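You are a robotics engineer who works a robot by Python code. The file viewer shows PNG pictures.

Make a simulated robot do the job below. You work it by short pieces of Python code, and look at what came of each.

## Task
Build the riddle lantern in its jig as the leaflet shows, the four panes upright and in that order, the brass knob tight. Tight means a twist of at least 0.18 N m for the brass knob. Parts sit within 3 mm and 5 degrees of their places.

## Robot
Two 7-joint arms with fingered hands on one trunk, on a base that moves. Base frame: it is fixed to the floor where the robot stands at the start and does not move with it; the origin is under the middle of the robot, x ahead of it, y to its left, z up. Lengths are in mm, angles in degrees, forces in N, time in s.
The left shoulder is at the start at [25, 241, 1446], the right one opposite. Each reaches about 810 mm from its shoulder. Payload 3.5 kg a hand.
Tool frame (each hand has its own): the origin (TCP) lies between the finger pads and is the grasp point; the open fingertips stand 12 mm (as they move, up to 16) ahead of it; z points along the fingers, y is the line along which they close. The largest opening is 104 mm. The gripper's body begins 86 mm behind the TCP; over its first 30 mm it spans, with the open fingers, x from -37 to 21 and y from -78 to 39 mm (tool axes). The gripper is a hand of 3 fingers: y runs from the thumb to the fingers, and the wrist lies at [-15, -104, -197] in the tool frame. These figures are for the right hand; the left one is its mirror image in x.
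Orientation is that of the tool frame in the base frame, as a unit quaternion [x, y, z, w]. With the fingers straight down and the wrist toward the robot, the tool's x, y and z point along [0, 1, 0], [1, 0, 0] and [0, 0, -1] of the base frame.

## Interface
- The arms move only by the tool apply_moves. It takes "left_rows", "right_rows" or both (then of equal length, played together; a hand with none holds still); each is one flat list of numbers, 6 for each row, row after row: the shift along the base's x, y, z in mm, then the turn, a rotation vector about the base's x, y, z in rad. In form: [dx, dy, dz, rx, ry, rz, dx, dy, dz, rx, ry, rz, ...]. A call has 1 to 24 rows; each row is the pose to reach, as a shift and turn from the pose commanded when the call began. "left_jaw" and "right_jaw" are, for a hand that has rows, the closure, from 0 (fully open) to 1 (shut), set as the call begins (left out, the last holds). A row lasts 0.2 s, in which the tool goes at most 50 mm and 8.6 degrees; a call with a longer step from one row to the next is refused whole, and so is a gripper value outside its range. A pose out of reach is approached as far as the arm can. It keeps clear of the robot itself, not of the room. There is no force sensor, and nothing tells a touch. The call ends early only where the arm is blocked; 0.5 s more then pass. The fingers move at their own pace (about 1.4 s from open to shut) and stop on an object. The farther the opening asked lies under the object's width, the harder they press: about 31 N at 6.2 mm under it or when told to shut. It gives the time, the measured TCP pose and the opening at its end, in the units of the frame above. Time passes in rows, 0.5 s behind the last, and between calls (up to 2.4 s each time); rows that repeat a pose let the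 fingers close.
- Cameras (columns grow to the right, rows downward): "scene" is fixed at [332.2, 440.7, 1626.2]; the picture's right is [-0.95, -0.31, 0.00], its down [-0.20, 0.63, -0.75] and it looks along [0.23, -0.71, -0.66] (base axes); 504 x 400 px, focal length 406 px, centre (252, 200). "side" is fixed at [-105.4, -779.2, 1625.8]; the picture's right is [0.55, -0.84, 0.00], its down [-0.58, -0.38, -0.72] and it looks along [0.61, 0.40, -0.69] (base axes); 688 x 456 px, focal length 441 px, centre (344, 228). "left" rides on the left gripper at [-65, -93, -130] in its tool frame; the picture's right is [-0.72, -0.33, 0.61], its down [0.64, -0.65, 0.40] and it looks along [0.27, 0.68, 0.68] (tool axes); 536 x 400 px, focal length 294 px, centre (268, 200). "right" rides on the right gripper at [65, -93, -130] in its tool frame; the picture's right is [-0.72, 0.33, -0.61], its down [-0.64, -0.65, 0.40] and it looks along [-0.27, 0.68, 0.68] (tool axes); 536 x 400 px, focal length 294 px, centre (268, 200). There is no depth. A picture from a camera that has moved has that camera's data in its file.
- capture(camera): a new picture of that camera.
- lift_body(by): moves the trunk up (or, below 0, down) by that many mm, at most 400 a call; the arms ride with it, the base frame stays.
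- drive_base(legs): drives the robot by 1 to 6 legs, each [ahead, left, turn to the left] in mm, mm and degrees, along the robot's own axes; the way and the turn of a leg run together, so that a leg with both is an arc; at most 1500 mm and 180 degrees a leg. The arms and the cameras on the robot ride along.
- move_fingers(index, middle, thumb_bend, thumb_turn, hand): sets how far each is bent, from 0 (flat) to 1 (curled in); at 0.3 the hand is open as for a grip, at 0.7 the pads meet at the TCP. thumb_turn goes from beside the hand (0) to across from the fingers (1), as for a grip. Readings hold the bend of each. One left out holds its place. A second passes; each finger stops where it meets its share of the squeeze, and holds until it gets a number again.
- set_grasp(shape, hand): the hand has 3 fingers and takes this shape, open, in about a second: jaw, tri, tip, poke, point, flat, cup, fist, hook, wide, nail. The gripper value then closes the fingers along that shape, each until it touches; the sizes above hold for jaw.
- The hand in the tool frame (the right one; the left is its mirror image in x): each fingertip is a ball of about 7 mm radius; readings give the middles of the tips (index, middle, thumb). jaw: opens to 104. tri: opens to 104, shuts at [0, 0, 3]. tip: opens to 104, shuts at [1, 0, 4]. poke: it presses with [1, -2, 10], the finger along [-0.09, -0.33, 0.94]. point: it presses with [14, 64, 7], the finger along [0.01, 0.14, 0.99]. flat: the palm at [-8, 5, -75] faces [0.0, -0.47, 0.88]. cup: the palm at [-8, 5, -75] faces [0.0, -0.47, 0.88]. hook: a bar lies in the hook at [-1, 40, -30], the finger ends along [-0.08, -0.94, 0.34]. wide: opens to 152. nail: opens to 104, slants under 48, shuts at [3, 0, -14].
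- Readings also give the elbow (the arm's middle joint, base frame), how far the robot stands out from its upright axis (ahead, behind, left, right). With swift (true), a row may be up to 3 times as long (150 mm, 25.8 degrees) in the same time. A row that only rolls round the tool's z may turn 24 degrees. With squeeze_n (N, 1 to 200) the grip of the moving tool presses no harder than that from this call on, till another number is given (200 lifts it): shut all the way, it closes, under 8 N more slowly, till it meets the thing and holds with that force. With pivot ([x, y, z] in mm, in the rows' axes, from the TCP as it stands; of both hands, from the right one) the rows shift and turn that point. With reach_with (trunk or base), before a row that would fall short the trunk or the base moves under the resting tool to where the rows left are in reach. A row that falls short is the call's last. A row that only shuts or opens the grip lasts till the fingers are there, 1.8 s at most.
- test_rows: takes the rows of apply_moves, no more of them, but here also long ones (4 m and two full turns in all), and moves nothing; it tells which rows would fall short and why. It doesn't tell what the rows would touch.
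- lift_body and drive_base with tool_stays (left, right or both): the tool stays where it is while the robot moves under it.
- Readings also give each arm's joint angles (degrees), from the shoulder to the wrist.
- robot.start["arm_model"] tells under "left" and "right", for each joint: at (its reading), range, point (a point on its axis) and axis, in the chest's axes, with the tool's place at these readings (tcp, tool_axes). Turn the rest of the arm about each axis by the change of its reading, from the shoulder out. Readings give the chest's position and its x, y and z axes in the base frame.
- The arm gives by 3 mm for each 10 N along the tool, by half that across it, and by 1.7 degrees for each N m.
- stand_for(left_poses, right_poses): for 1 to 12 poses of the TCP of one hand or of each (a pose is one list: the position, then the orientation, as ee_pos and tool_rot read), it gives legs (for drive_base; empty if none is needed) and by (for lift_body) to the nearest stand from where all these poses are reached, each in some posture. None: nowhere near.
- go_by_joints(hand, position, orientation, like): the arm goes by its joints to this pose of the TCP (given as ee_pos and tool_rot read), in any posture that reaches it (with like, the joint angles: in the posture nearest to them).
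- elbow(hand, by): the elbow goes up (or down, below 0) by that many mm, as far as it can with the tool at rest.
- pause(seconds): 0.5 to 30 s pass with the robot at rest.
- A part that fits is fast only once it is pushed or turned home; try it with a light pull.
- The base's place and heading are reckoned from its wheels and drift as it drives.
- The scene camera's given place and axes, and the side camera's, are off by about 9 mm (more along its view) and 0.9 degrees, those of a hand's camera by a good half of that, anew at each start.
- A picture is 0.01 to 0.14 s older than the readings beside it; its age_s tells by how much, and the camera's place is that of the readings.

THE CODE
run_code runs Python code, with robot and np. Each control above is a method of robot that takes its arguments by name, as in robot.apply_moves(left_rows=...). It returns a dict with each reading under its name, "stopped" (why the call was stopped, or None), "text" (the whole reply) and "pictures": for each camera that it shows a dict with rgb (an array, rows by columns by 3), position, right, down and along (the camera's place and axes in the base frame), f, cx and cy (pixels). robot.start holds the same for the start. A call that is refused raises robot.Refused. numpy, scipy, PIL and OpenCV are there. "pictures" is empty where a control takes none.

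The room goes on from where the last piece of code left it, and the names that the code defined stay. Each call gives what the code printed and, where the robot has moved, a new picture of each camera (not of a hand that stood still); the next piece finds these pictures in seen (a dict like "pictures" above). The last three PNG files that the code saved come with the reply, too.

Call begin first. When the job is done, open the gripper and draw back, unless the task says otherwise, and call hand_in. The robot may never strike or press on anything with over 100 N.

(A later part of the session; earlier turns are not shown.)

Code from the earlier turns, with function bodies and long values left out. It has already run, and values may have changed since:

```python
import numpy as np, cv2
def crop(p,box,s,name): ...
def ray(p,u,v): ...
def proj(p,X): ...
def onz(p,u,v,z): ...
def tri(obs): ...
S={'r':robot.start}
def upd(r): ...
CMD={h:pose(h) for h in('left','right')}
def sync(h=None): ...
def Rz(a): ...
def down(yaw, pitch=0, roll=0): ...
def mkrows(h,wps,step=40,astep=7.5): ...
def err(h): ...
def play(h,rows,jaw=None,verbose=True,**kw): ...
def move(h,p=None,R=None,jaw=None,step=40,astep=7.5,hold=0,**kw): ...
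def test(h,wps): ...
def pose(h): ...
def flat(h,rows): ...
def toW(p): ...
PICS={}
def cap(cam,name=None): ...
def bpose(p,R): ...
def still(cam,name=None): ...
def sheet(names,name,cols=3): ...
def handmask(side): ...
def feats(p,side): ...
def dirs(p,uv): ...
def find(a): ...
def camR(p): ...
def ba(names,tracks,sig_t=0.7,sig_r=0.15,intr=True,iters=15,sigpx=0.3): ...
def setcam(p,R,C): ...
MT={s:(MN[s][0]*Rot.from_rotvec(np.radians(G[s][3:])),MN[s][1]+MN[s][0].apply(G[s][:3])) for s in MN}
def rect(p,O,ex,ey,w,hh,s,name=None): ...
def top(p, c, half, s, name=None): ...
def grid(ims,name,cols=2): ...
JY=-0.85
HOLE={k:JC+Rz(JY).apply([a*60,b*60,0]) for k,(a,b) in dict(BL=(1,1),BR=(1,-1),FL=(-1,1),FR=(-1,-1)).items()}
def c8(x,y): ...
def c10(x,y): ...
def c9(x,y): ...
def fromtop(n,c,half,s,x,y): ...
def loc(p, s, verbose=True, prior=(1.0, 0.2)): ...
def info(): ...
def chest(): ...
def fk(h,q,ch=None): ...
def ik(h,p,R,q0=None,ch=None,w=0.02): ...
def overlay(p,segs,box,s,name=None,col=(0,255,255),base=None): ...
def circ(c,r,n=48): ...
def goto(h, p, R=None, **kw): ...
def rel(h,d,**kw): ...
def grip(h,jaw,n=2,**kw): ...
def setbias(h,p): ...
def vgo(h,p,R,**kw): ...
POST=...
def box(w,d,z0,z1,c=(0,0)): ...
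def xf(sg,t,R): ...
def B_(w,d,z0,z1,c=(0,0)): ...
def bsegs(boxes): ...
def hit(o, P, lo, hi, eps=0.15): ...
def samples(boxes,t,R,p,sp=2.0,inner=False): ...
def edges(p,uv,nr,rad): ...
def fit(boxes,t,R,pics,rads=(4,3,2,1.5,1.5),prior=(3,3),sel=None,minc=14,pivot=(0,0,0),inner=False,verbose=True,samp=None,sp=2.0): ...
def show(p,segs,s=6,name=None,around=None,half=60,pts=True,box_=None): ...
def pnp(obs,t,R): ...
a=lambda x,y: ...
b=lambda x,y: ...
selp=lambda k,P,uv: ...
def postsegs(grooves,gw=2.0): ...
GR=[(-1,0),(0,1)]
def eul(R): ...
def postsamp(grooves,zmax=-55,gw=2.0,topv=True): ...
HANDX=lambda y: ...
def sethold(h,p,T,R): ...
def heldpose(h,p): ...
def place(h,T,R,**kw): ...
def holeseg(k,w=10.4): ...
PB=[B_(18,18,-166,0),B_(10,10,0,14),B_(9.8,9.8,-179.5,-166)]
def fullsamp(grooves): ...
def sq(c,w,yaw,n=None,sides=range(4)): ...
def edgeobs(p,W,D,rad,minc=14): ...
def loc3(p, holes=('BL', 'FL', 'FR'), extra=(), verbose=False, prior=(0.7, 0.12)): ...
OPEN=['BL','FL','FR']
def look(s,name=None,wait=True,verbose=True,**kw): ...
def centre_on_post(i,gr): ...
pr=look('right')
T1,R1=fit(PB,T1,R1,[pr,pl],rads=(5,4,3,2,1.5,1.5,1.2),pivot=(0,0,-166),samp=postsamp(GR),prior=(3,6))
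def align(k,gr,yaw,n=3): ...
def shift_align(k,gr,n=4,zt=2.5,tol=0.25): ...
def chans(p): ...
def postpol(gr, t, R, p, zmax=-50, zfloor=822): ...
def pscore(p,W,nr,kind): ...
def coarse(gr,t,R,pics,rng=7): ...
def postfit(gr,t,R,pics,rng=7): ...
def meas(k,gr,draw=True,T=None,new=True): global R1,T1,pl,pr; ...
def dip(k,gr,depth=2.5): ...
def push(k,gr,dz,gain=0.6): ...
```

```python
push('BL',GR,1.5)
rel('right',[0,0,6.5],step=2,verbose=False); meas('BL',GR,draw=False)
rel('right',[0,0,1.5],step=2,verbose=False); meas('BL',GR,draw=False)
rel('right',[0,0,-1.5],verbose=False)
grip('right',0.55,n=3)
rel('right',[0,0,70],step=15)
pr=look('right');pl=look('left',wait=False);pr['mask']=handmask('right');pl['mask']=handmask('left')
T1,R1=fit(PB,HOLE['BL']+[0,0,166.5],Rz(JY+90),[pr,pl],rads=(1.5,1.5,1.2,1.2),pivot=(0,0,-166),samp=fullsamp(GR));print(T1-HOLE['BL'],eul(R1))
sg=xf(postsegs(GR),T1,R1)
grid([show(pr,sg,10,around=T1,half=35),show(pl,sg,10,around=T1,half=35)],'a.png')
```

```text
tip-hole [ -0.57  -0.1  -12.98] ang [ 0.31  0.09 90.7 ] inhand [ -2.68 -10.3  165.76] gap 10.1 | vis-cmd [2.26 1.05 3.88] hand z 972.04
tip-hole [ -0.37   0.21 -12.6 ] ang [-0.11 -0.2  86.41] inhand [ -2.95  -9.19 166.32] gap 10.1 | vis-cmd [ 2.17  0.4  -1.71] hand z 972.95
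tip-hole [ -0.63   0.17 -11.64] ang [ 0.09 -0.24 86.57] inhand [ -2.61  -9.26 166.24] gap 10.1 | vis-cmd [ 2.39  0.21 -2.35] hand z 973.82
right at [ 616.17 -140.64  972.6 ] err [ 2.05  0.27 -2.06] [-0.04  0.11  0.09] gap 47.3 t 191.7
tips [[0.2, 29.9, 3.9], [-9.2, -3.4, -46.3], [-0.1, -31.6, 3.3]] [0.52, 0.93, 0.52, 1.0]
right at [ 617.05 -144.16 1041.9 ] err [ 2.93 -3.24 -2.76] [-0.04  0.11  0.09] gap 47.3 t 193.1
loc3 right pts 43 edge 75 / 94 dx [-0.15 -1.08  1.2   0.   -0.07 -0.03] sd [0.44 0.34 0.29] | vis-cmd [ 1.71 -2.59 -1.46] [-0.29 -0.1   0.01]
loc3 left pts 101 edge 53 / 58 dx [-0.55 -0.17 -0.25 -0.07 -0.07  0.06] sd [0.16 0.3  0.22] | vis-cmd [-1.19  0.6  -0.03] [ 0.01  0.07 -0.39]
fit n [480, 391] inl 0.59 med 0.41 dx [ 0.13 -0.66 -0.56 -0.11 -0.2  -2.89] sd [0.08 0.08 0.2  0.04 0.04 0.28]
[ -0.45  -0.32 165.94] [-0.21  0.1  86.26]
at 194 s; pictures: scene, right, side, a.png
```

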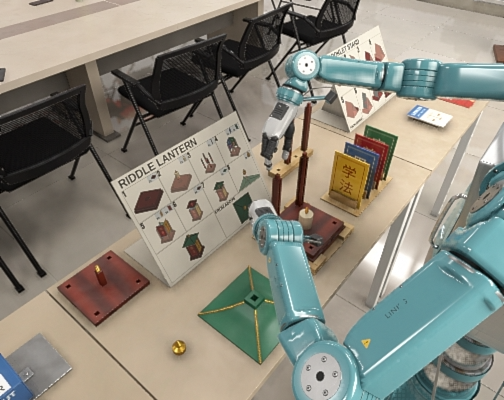

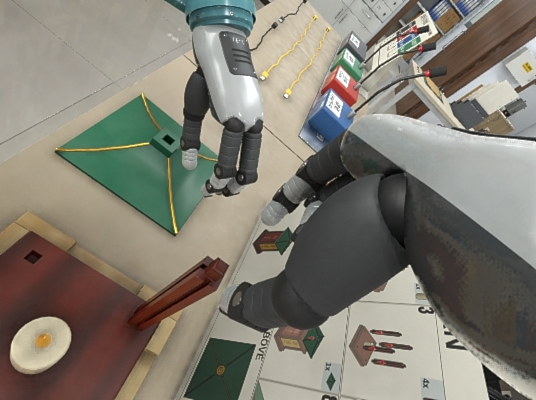

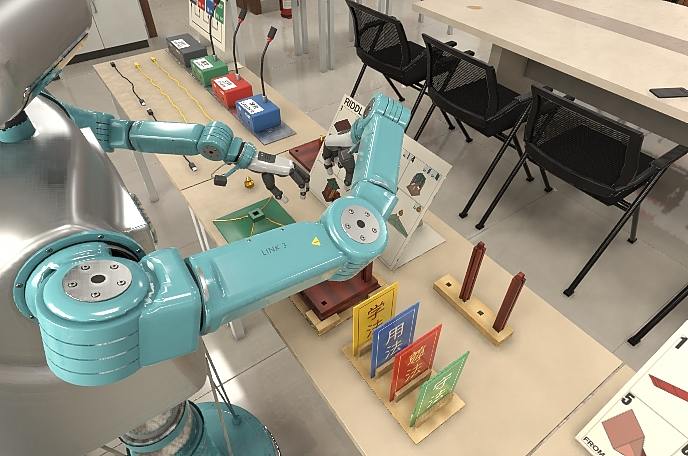

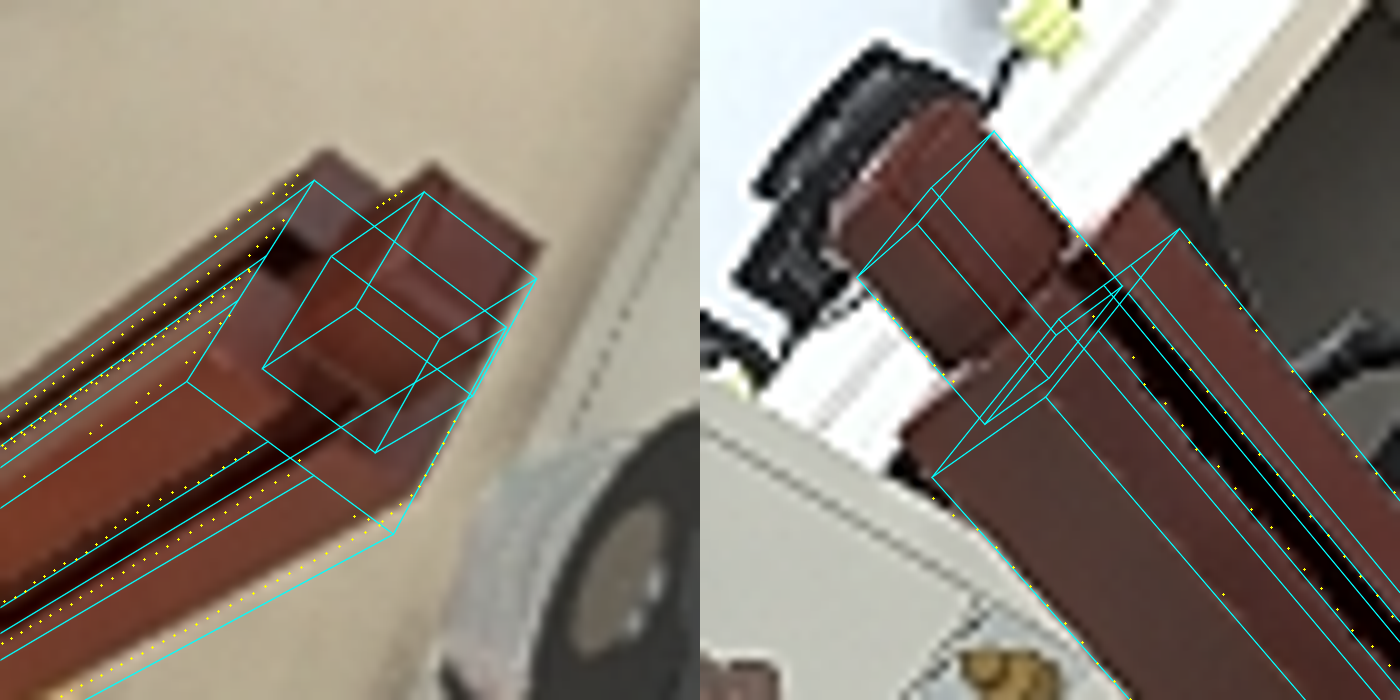

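```python
def topsamp(gr):
    s0=fullsamp(gr)
    def s(t,R,p):
        P,D=s0(t,R,p);k=P[:,2]>-160;return P[k],D[k]
    return s
T1,R1=fit(PB,HOLE['BL']+[0,0,169],Rz(JY+90),[pr,pl],rads=(2,1.5,1.5,1.2,1.2),pivot=(0,0,0),samp=topsamp(GR));print(T1-HOLE['BL'],eul(R1))
sg=xf(postsegs(GR),T1,R1); sg0=xf(box(18,18,0,0),HOLE['BL'],R1)
grid([show(pr,sg,10,around=T1,half=35),show(pl,sg,10,around=T1,half=35),show(pr,sg0,10,around=HOLE['BL'],half=35,pts=False),show(pl,sg0,10,around=HOLE['BL'],half=35,pts=False)],'a.png')
```

```text
fit n [474, 406] inl 0.56 med 0.45 dx [-0.42 -0.34  1.46 -0.11 -0.17 -3.38] sd [0.07 0.07 0.08 0.04 0.05 0.31]
[ -0.42  -0.34 170.46] [-0.18  0.1  85.77]
at 194 s; pictures: a.png
```

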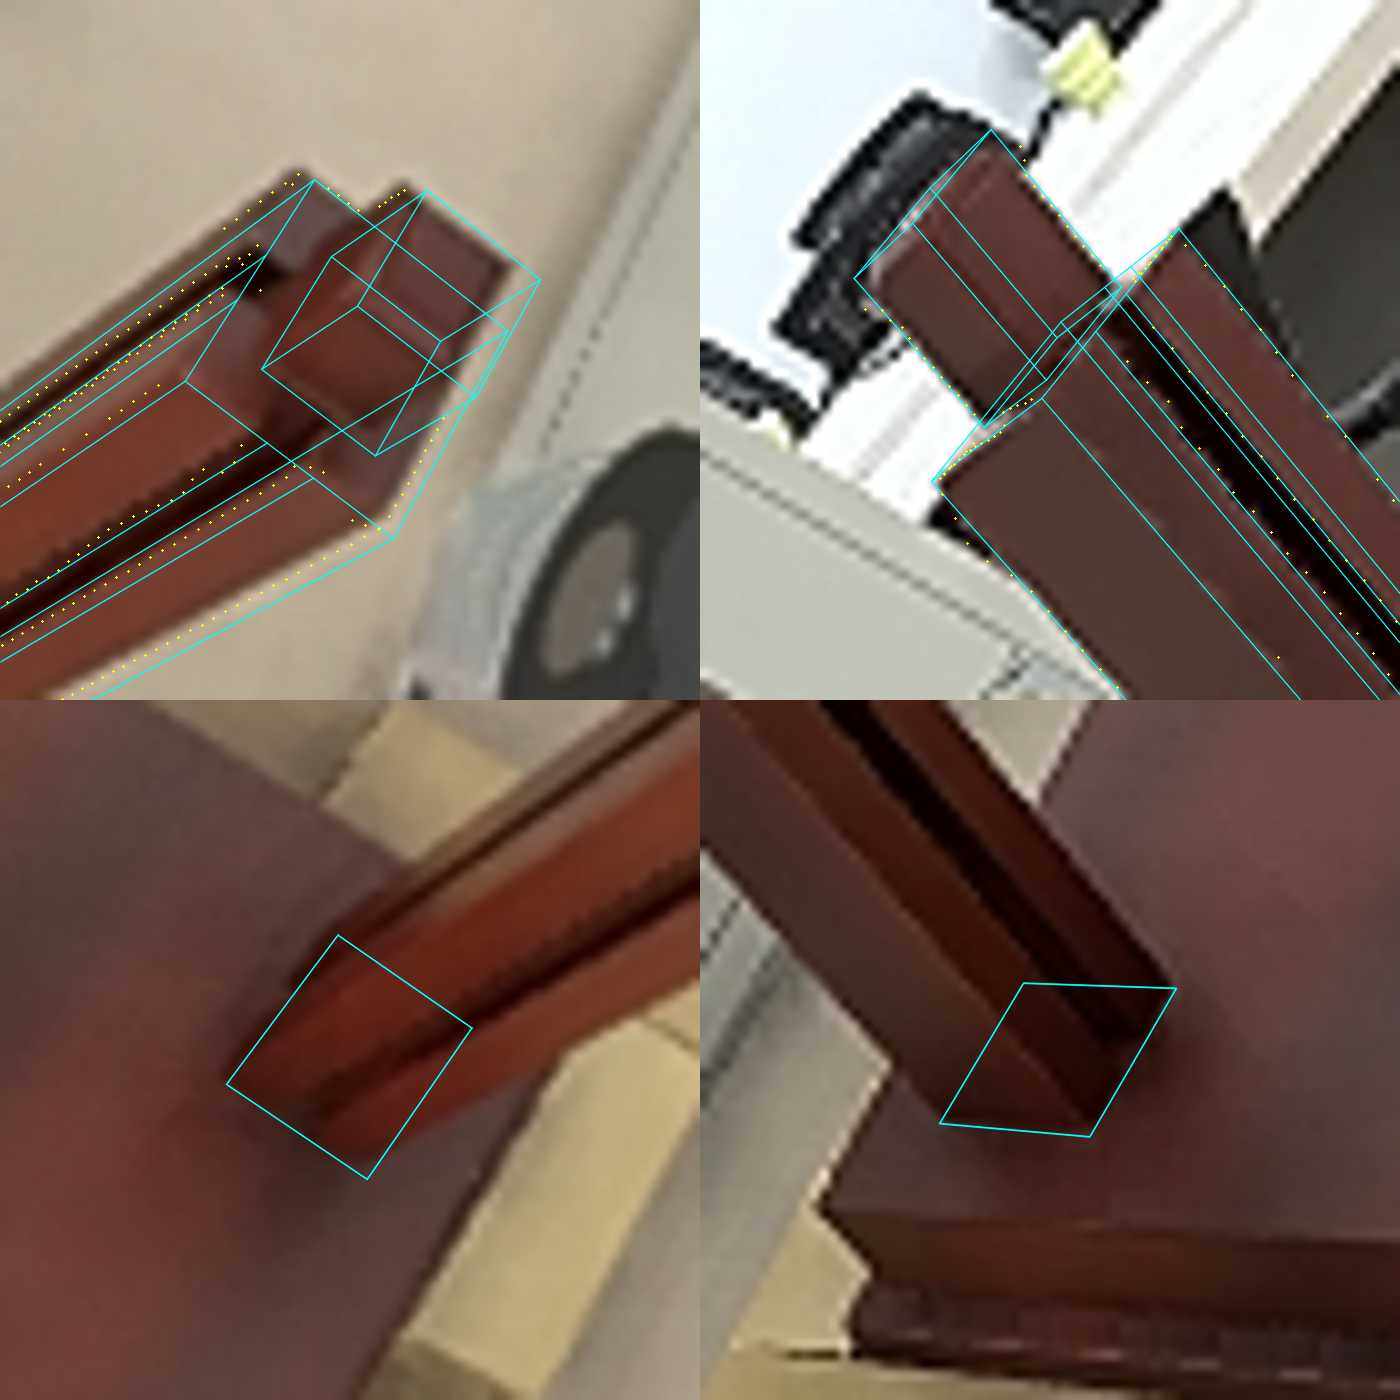

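```python
OPEN[:]=['FL','FR']
move('right',[570,-300,1080],down(20),step=30)
a1=look('right','Rm1')
move('right',[540,-330,1060],down(25,5))
move('left',[520,-40,1010],down(-30,20))
a2=look('right','Rm2');a3=look('left','Lm1',wait=False)
for p in(a1,a2,a3,pl): p['mask']=handmask(p['side'])
ims=[]
for k,yw in(('BR',0),('BL',90)):
    T,R=fit(PB,HOLE[k]+[0,0,168.5],Rz(JY+yw),[a1,a2,a3],rads=(2,1.5,1.5,1.2,1.2),pivot=(0,0,0),samp=topsamp(GR));print(k,T-HOLE[k],eul(R))
    sg=xf(postsegs(GR),T,R); ims+=[show(p,sg,8,around=T,half=30) for p in(a1,a2,a3)]
grid(ims,'a.png',3)
```

```text
right at [ 572.69 -299.99 1078.  ] err [ 2.69  0.01 -2.  ] [ 0.14  0.31 -0.17] gap 47.5 t 196.1
loc3 right pts 239 edge 81 / 86 dx [ 0.41 -0.54 -0.29 -0.01  0.08  0.01] sd [0.09 0.15 0.12] | vis-cmd [ 2.65 -0.33 -2.77] [0.   0.2  0.04]
right at [ 540.78 -330.96 1058.  ] err [ 0.78 -0.96 -2.  ] [-0.2   0.15  0.26] gap 47.5 t 197.5
left at [ 520.77  -39.34 1009.6 ] err [ 0.77  0.66 -0.4 ] [ 0.13 -0.08 -0.05] gap 30.1 t 198.5
loc3 right pts 264 edge 90 / 93 dx [ 0.36 -0.03  0.11 -0.04  0.01  0.06] sd [0.1  0.13 0.12] | vis-cmd [ 1.67 -0.39 -1.62] [-0.26  0.16  0.27]
loc3 left pts 97 edge 89 / 91 dx [ 0.9   0.02 -0.33 -0.1   0.06  0.01] sd [0.13 0.22 0.18] | vis-cmd [ 1.29  0.37 -1.31] [-0.02  0.03 -0.24]
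fit n [416, 433, 540] inl 0.86 med 0.2 dx [-0.09  0.47  0.88  0.06  0.05  1.34] sd [0.07 0.04 0.15 0.03 0.05 0.18]
BR [ -0.09   0.47 169.38] [0.06 0.05 0.49]
fit n [499, 544, 445] inl 0.83 med 0.18 dx [-0.15  0.02  1.25  0.04  0.04 -2.89] sd [0.05 0.04 0.1  0.03 0.04 0.21]
BL [ -0.15   0.02 169.75] [ 0.04 -0.04 86.26]
at 199 s; pictures: scene, right, left, side, a.png
```

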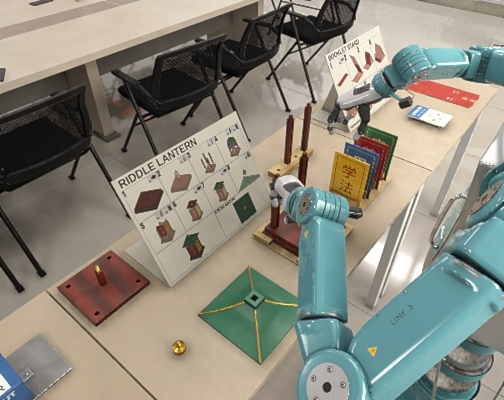

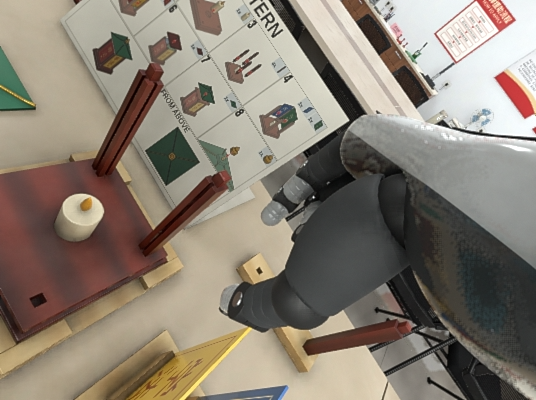

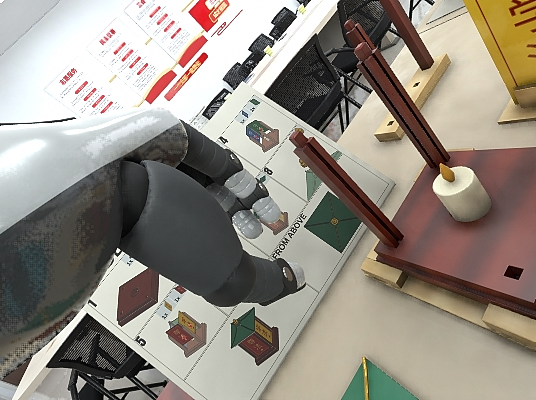

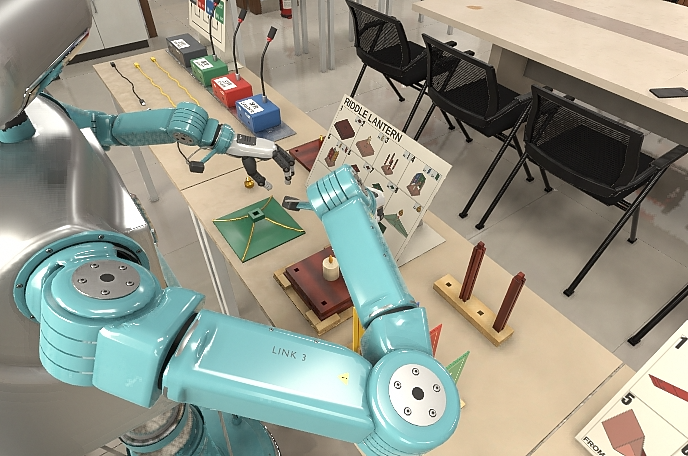

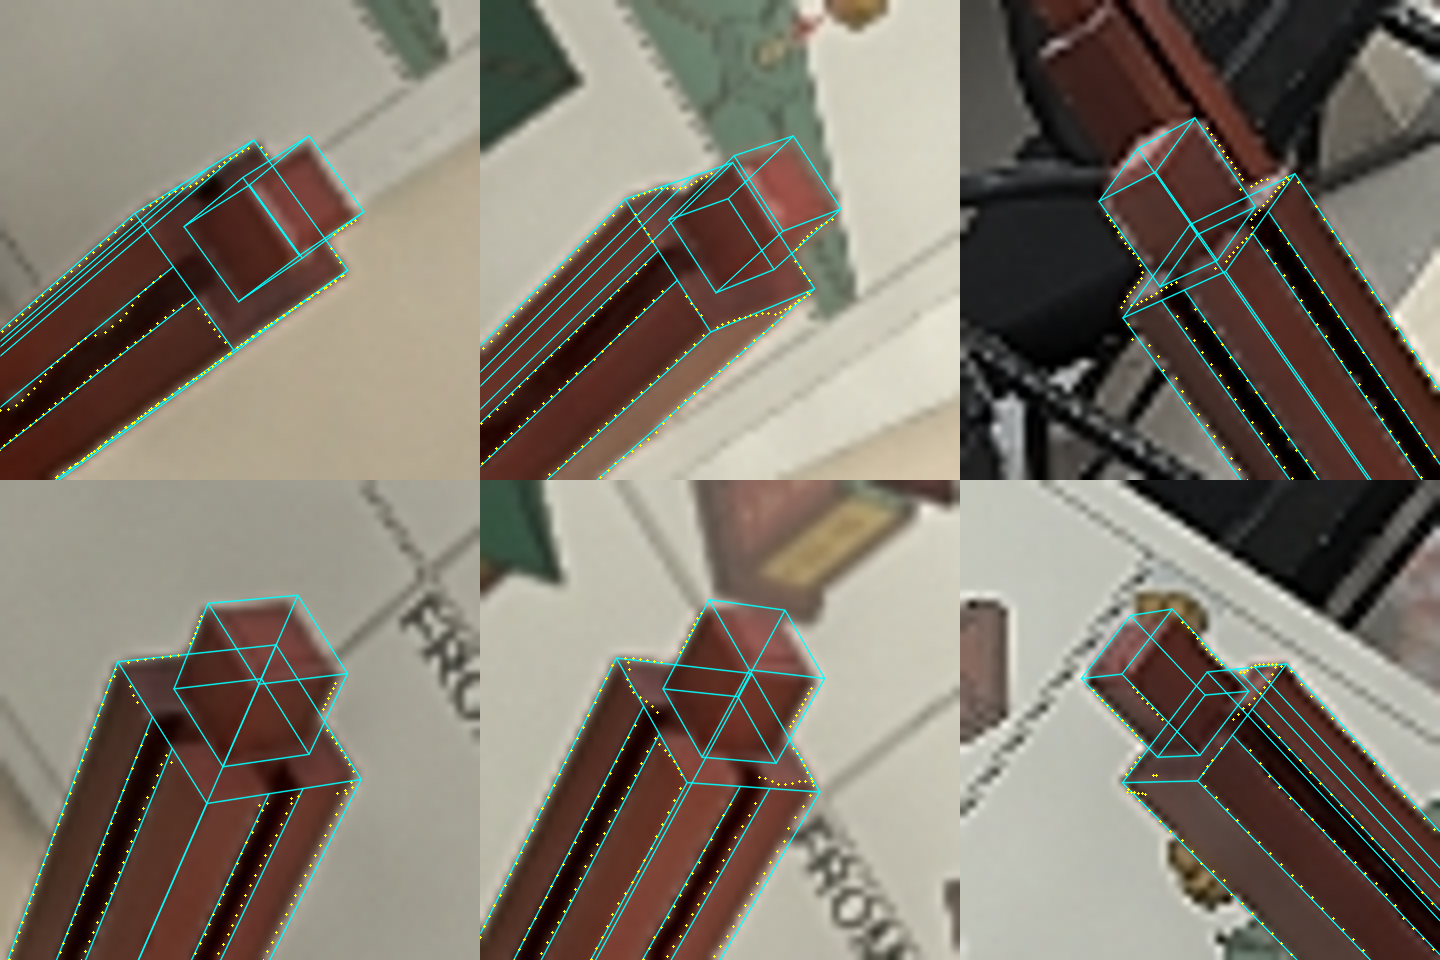

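```python
ims=[top(p,[769.8,-380.5,800],30,6) for p in(PICS['Rp3a'],PICS['Rp3b'],PICS['Rq1'],a2,a3,PICS['Lp1g'])]
grid(ims,'a.png',3)
ims=[]
for k,yw in(('BR',0),('BL',87)):
    ims+=[show(p,xf(box(18,18,0,0),HOLE[k],Rz(yw)),10,around=HOLE[k],half=22,pts=False) for p in(a1,a2,a3)]
grid(ims,'b.png',3)
```

```text
at 199 s; pictures: a.png, b.png
```

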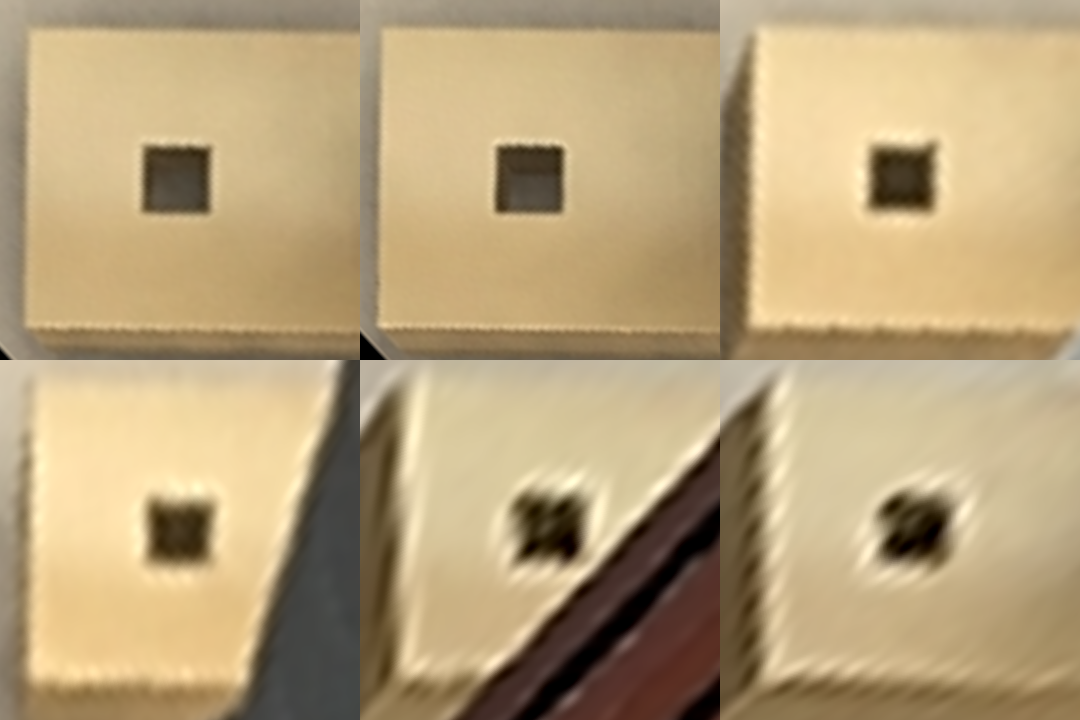

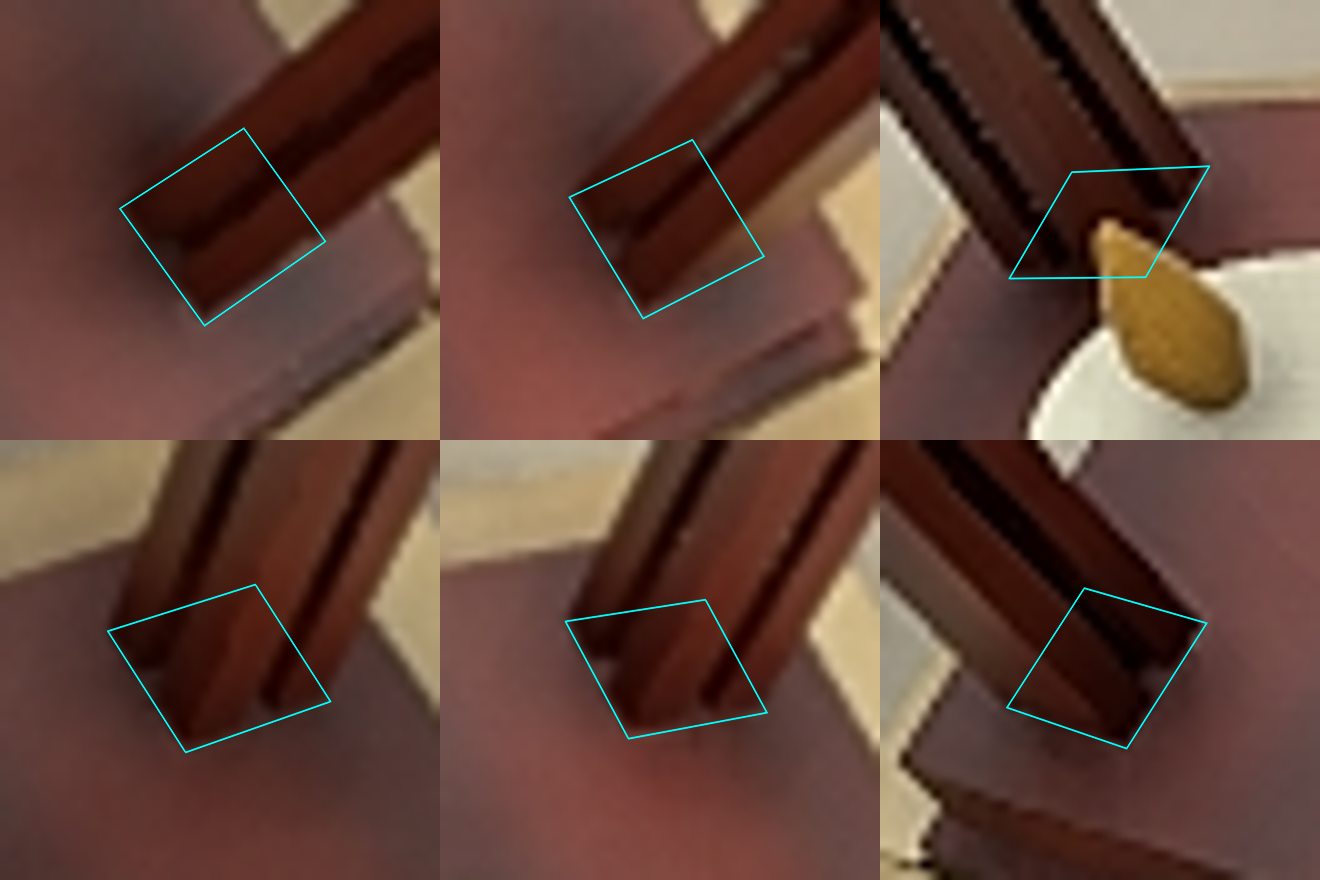

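```python
PB=[B_(18,18,-166,2),B_(10,10,2,16),B_(9.8,9.8,-179.5,-166)]
for P_ in POST: P_[2]=967.5
vgo('right',[800,-545,1045],down(-0.9),jaw=0.55)
pr=look('right'); crop(pr,(60,190,240,370),6,'a.png')
vgo('right',[POST[3][0],POST[3][1],1030],down(-0.9))
pr=look('right');setbias('right',pr)
vgo('right',[POST[3][0]+0.5,POST[3][1],957],down(-0.9),step=20)
pr=look('right')
GR4=[(0,-1),(1,0)]
T3,R3,d=centre_on_post(3,GR4)
show(pr,xf(postsegs(GR4),T3,R3),6,'b.png',box_=(120,170,340,340));
```

```text
right at [ 797.19 -547.35 1041.7 ] err [-1.11 -1.45 -0.68] [0.3  0.22 0.29] gap 47.5 t 201.5
loc3 right pts 20 edge 0 / 0 dx [ 0.03 -0.14  0.03 -0.04 -0.   -0.05] sd [0.68 0.67 0.68] | vis-cmd [ 0.85 -0.48 -1.92] [0.11 0.18 0.3 ]
right at [ 764.92 -530.01 1026.  ] err [-0.77  0.99 -1.38] [0.16 0.04 0.29] gap 47.5 t 202.8
loc3 right pts 16 edge 0 / 0 dx [ 0.09 -0.02 -0.01 -0.05  0.01  0.03] sd [0.69 0.69 0.69] | vis-cmd [ 0.59 -0.33  0.44] [0.07 0.2  0.32]
right at [ 768.95 -530.22  954.6 ] err [ 1.63 -0.45 -1.96] [0.14 0.3  0.28] gap 47.5 t 204.5
loc3 right pts 7 edge 0 / 0 dx [-0.02 -0.01 -0.08 -0.02 -0.   -0.01] sd [0.7  0.69 0.69] | vis-cmd [ 1.57 -2.51 -2.04] [0.01 0.43 0.22]
fit n [229] inl 0.9 med 0.19 dx [ 1.97  0.25 -0.16 -0.49  0.15 -1.04] sd [0.15 0.09 0.19 0.04 0.06 0.26]
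post-tcp [ 0.49  2.42 12.82]
at 205 s; pictures: scene, right, side, a.png, b.png
```

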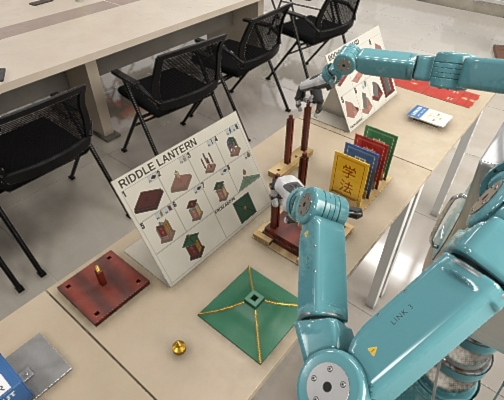

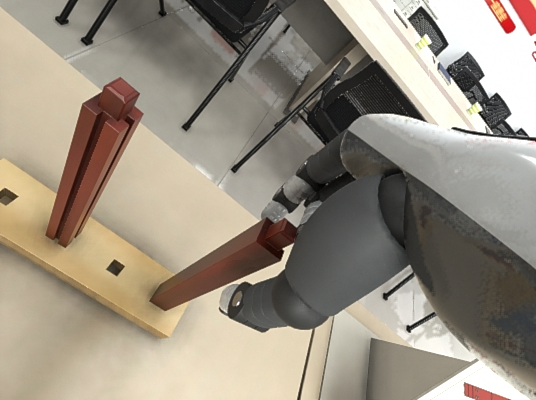

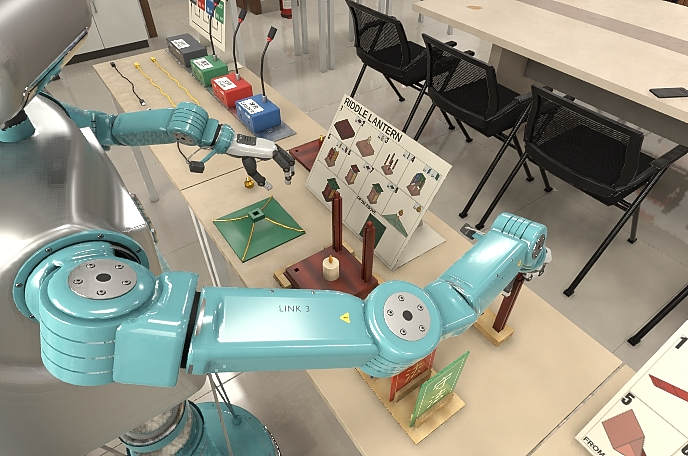

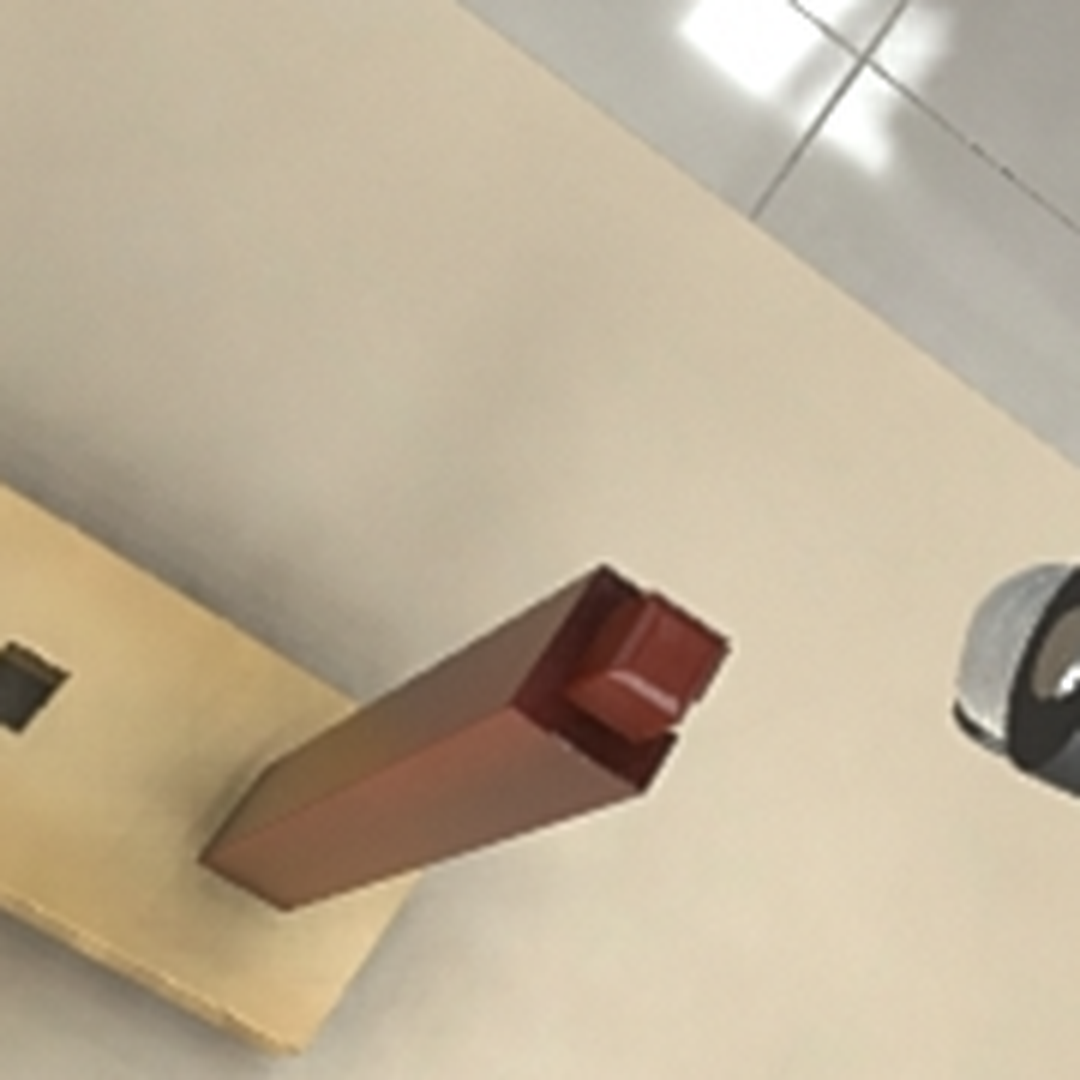

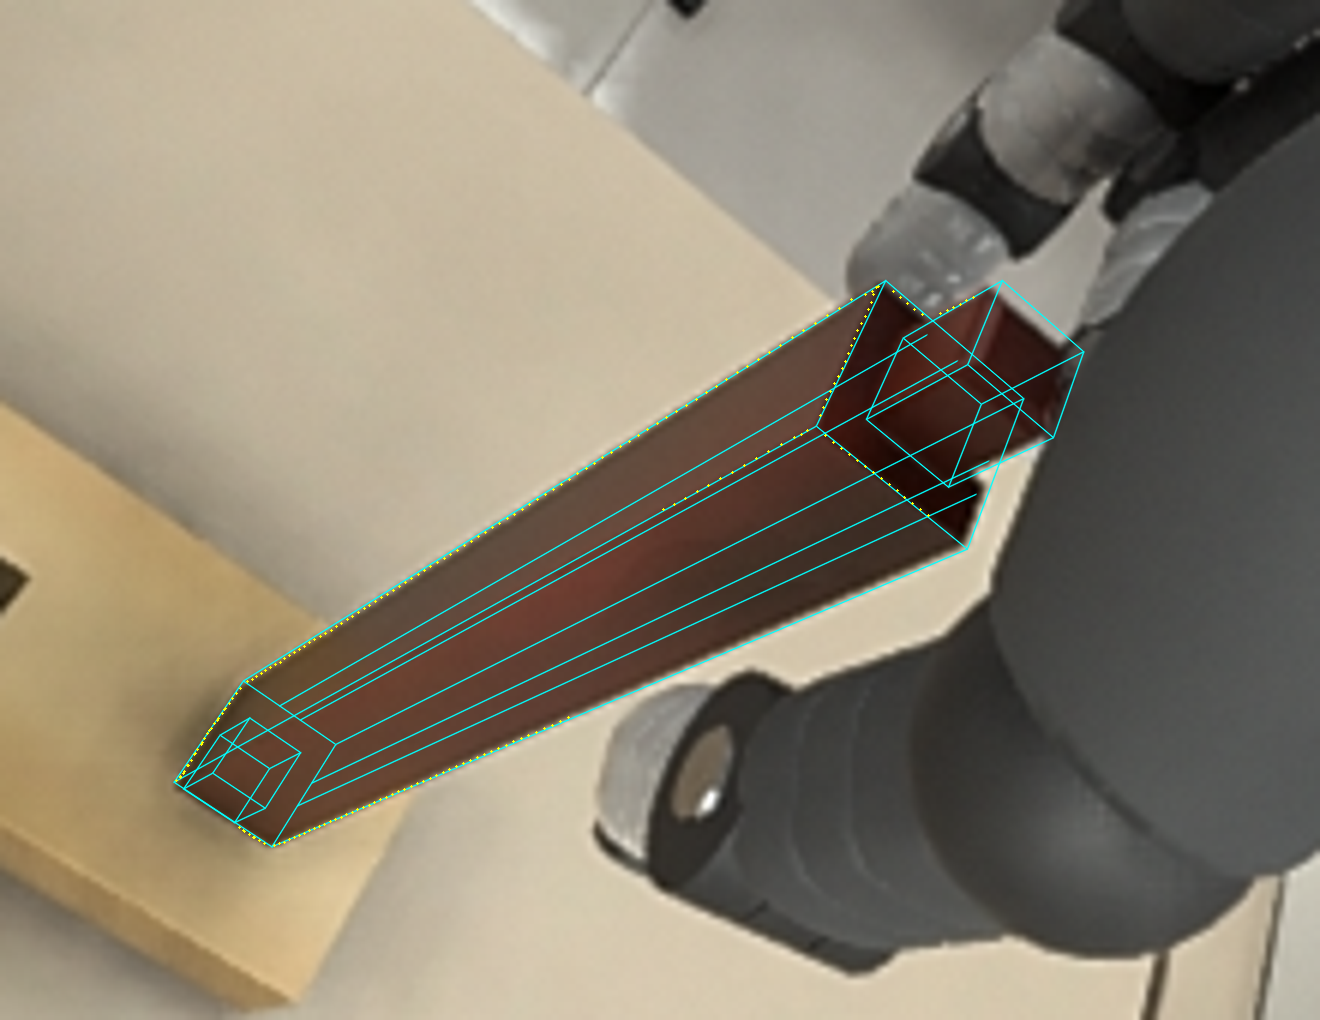

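```python
rel('right',[d[0]+0.5,d[1]-0.3,d[2]-11.5])
grip('right',0.72,n=2)
grip('right',1.0,n=5,squeeze_n=25)
pr=look('right')
T3,R3,d=centre_on_post(3,GR4); sethold('right',pr,T3,R3)
rel('right',[0,0,20],step=4)
rel('right',[0,0,35],step=15); print(S['r']['right_fingertips'])
def vcam(h,p,R):
    M=(R*MT[h][0]).as_matrix(); return dict(position=np.array(p)+R.apply(MT[h][1]),right=M[:,0],down=M[:,1],along=M[:,2],f=293.8,cx=268,cy=200)
for p_,R_ in(([510,-110,930],down(-50,20)),([500,-120,930],down(-45,20)),([480,-130,930],down(-35,20)),([520,-100,940],down(-60,20))):
    c=vcam('left',p_,R_);print(c['position'],proj(c,HOLE['FR']),proj(c,HOLE['FR']+[0,0,120]),np.linalg.norm(c['position']-HOLE['FR']),ik('left',np.array(p_),R_)[:2])
```

```text
right at [ 769.49 -528.53  955.1 ] err [ 1.19 -0.88 -2.78] [0.04 0.36 0.28] gap 47.5 t 205.7
right at [ 769.3  -527.74  955.3 ] err [ 1.01 -0.1  -2.58] [0.04 0.36 0.28] gap 29.2 t 207.5
tips [[0.1, 22.0, 4.4], [-9.2, -3.4, -46.3], [-0.3, -22.8, 3.1]] [0.58, 0.93, 0.59, 1.0]
right at [ 769.4  -527.71  955.2 ] err [ 1.1  -0.06 -2.68] [0.04 0.36 0.28] gap 12.5 t 209.4
tips [[0.7, 11.2, 3.2], [-9.0, -2.5, -55.2], [1.0, -12.5, 2.4]] [0.68, 0.98, 0.65, 1.0]
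loc3 right pts 11 edge 0 / 0 dx [-0.06  0.16 -0.09  0.03 -0.04  0.06] sd [0.67 0.68 0.68] | vis-cmd [ 1.1   0.15 -1.69] [-0.    0.4   0.21]
fit n [130] inl 0.43 med 0.74 dx [ 0.44  1.35 -0.   -0.04  0.03 -0.23] sd [0.29 0.22 0.2  0.08 0.09 0.43]
post-tcp [-1.56 -1.25 11.31]
right at [ 769.69 -527.92  977.4 ] err [ 1.39 -0.28 -0.48] [0.11 0.46 0.18] gap 12.4 t 211.3
right at [ 769.86 -529.24 1010.7 ] err [ 1.56 -1.6  -2.18] [0.04 0.36 0.18] gap 12.4 t 212.3
[[2.4, 10.7, 3.0], [-9.6, -1.3, -58.7], [1.5, -10.8, 2.9]]
[ 375.18  -43.61 1015.44] [425.57 168.53] [352.27  69.32] 315.575546495986 (array([ 27.85,  46.12, -50.27, 118.65,  40.37, -37.94,   7.83]), np.float64(0.011198072736152313))
[ 359.91  -65.62 1015.44] [426.68 176.75] [351.19  76.04] 307.0325106656534 (array([ 23.35,  42.97, -48.32, 122.56,  28.02, -43.03,  17.4 ]), np.float64(0.004400865606505762))
[ 332.59 -100.77 1015.44] [427.79 184.61] [350.18  82.5 ] 299.4427271056084 (array([ 15.1 ,  36.77, -46.21, 128.78,   8.96, -53.31,  29.22]), np.float64(0.005925577938263149))
[ 398.75  -11.21 1025.44] [413.19 170.85] [344.62  81.67] 337.4312019654085 (array([ 29.25,  45.24, -44.36, 112.6 ,  65.87, -40.97, -19.72]), np.float64(0.02555960585956553))
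at 212 s; pictures: scene, right, side
```

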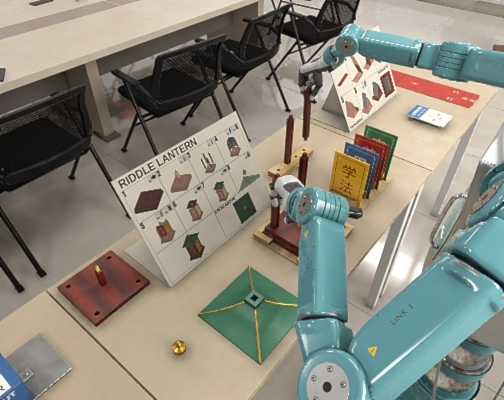

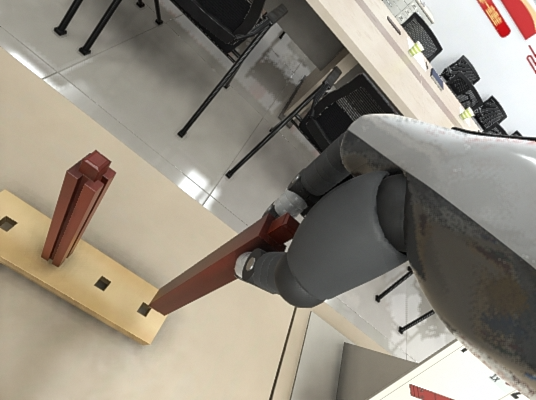

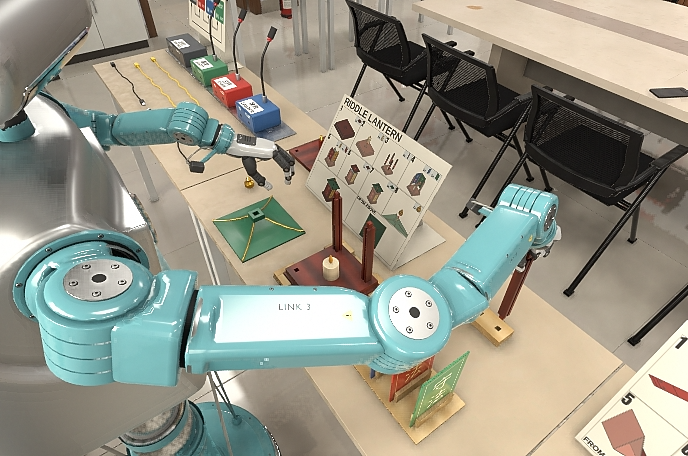

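```python
path=[([700,-500,1020],down(0)),([670,-370,1040],down(5)),([590,-325,1055],down(30)),([520,-310,1050],down(65)),([491,-261,1035],down(89))]
test('right',path)
play('right',mkrows('right',[(np.array(p_,float),R_) for p_,R_ in path],step=25,astep=6))
place('right',HOLE['FR']+[0,0,179.5+20],Rz(JY+90),step=15)
move('left',[485,-120,915],down(-35,20)); info()
meas('FR',GR4)
sg=np.concatenate([xf(postsegs(GR4),T1,R1),holeseg('FR')])
show(pr,sg,6,'b.png',box_=(120,170,340,340));
```

```text
every row is in reach
right fingertips at the last pose, as now bent (base frame): [[373.0, -406.0, 1030.0], [378.0, -422.0, 1092.0], [366.0, -427.0, 1031.0]]
right at [ 493.69 -262.58 1034.6 ] err [ 2.69 -1.58 -0.4 ] [-0.02  0.11  0.53] gap 12.4 t 217.6
right at [ 491.55 -261.14 1006.6 ] err [ 2.46 -1.05 -2.29] [-0.37  0.1   0.25] gap 12.4 t 218.5
left at [ 482.81 -118.86  915.6 ] err [-2.19  1.14  0.6 ] [ 0.2  -0.09 -0.19] gap 30.1 t 219.9
left tcp [ 482.81 -118.86  915.6 ] elbow [ 192.32  213.   1032.3 ] q [14.1, 38.2, -45.5, 126.6, 9.9, -49.5, 28.3]
right tcp [ 491.74 -261.07 1006.6 ] elbow [ 365.44 -606.24 1175.1 ] q [70.4, 38.2, -72.8, 108.0, 87.7, -63.8, -26.3]
chest [ 110.46 -199.19 1275.9 ] bow 4.5023508929616725 [[0.9337, -0.3492, -0.0785], [0.3503, 0.9366, -0.0001], [0.0735, -0.0274, 0.9969]] [-370.0, 384.0]
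tip-hole [ 4.5  -7.89 19.83] ang [-0.43  1.59 86.37] inhand [ -3.03  -7.77 168.18] gap 12.4 | vis-cmd [ 2.55  0.04 -1.98] hand z 1006.90
at 220 s; pictures: scene, right, left, side, a.png, b.png
```

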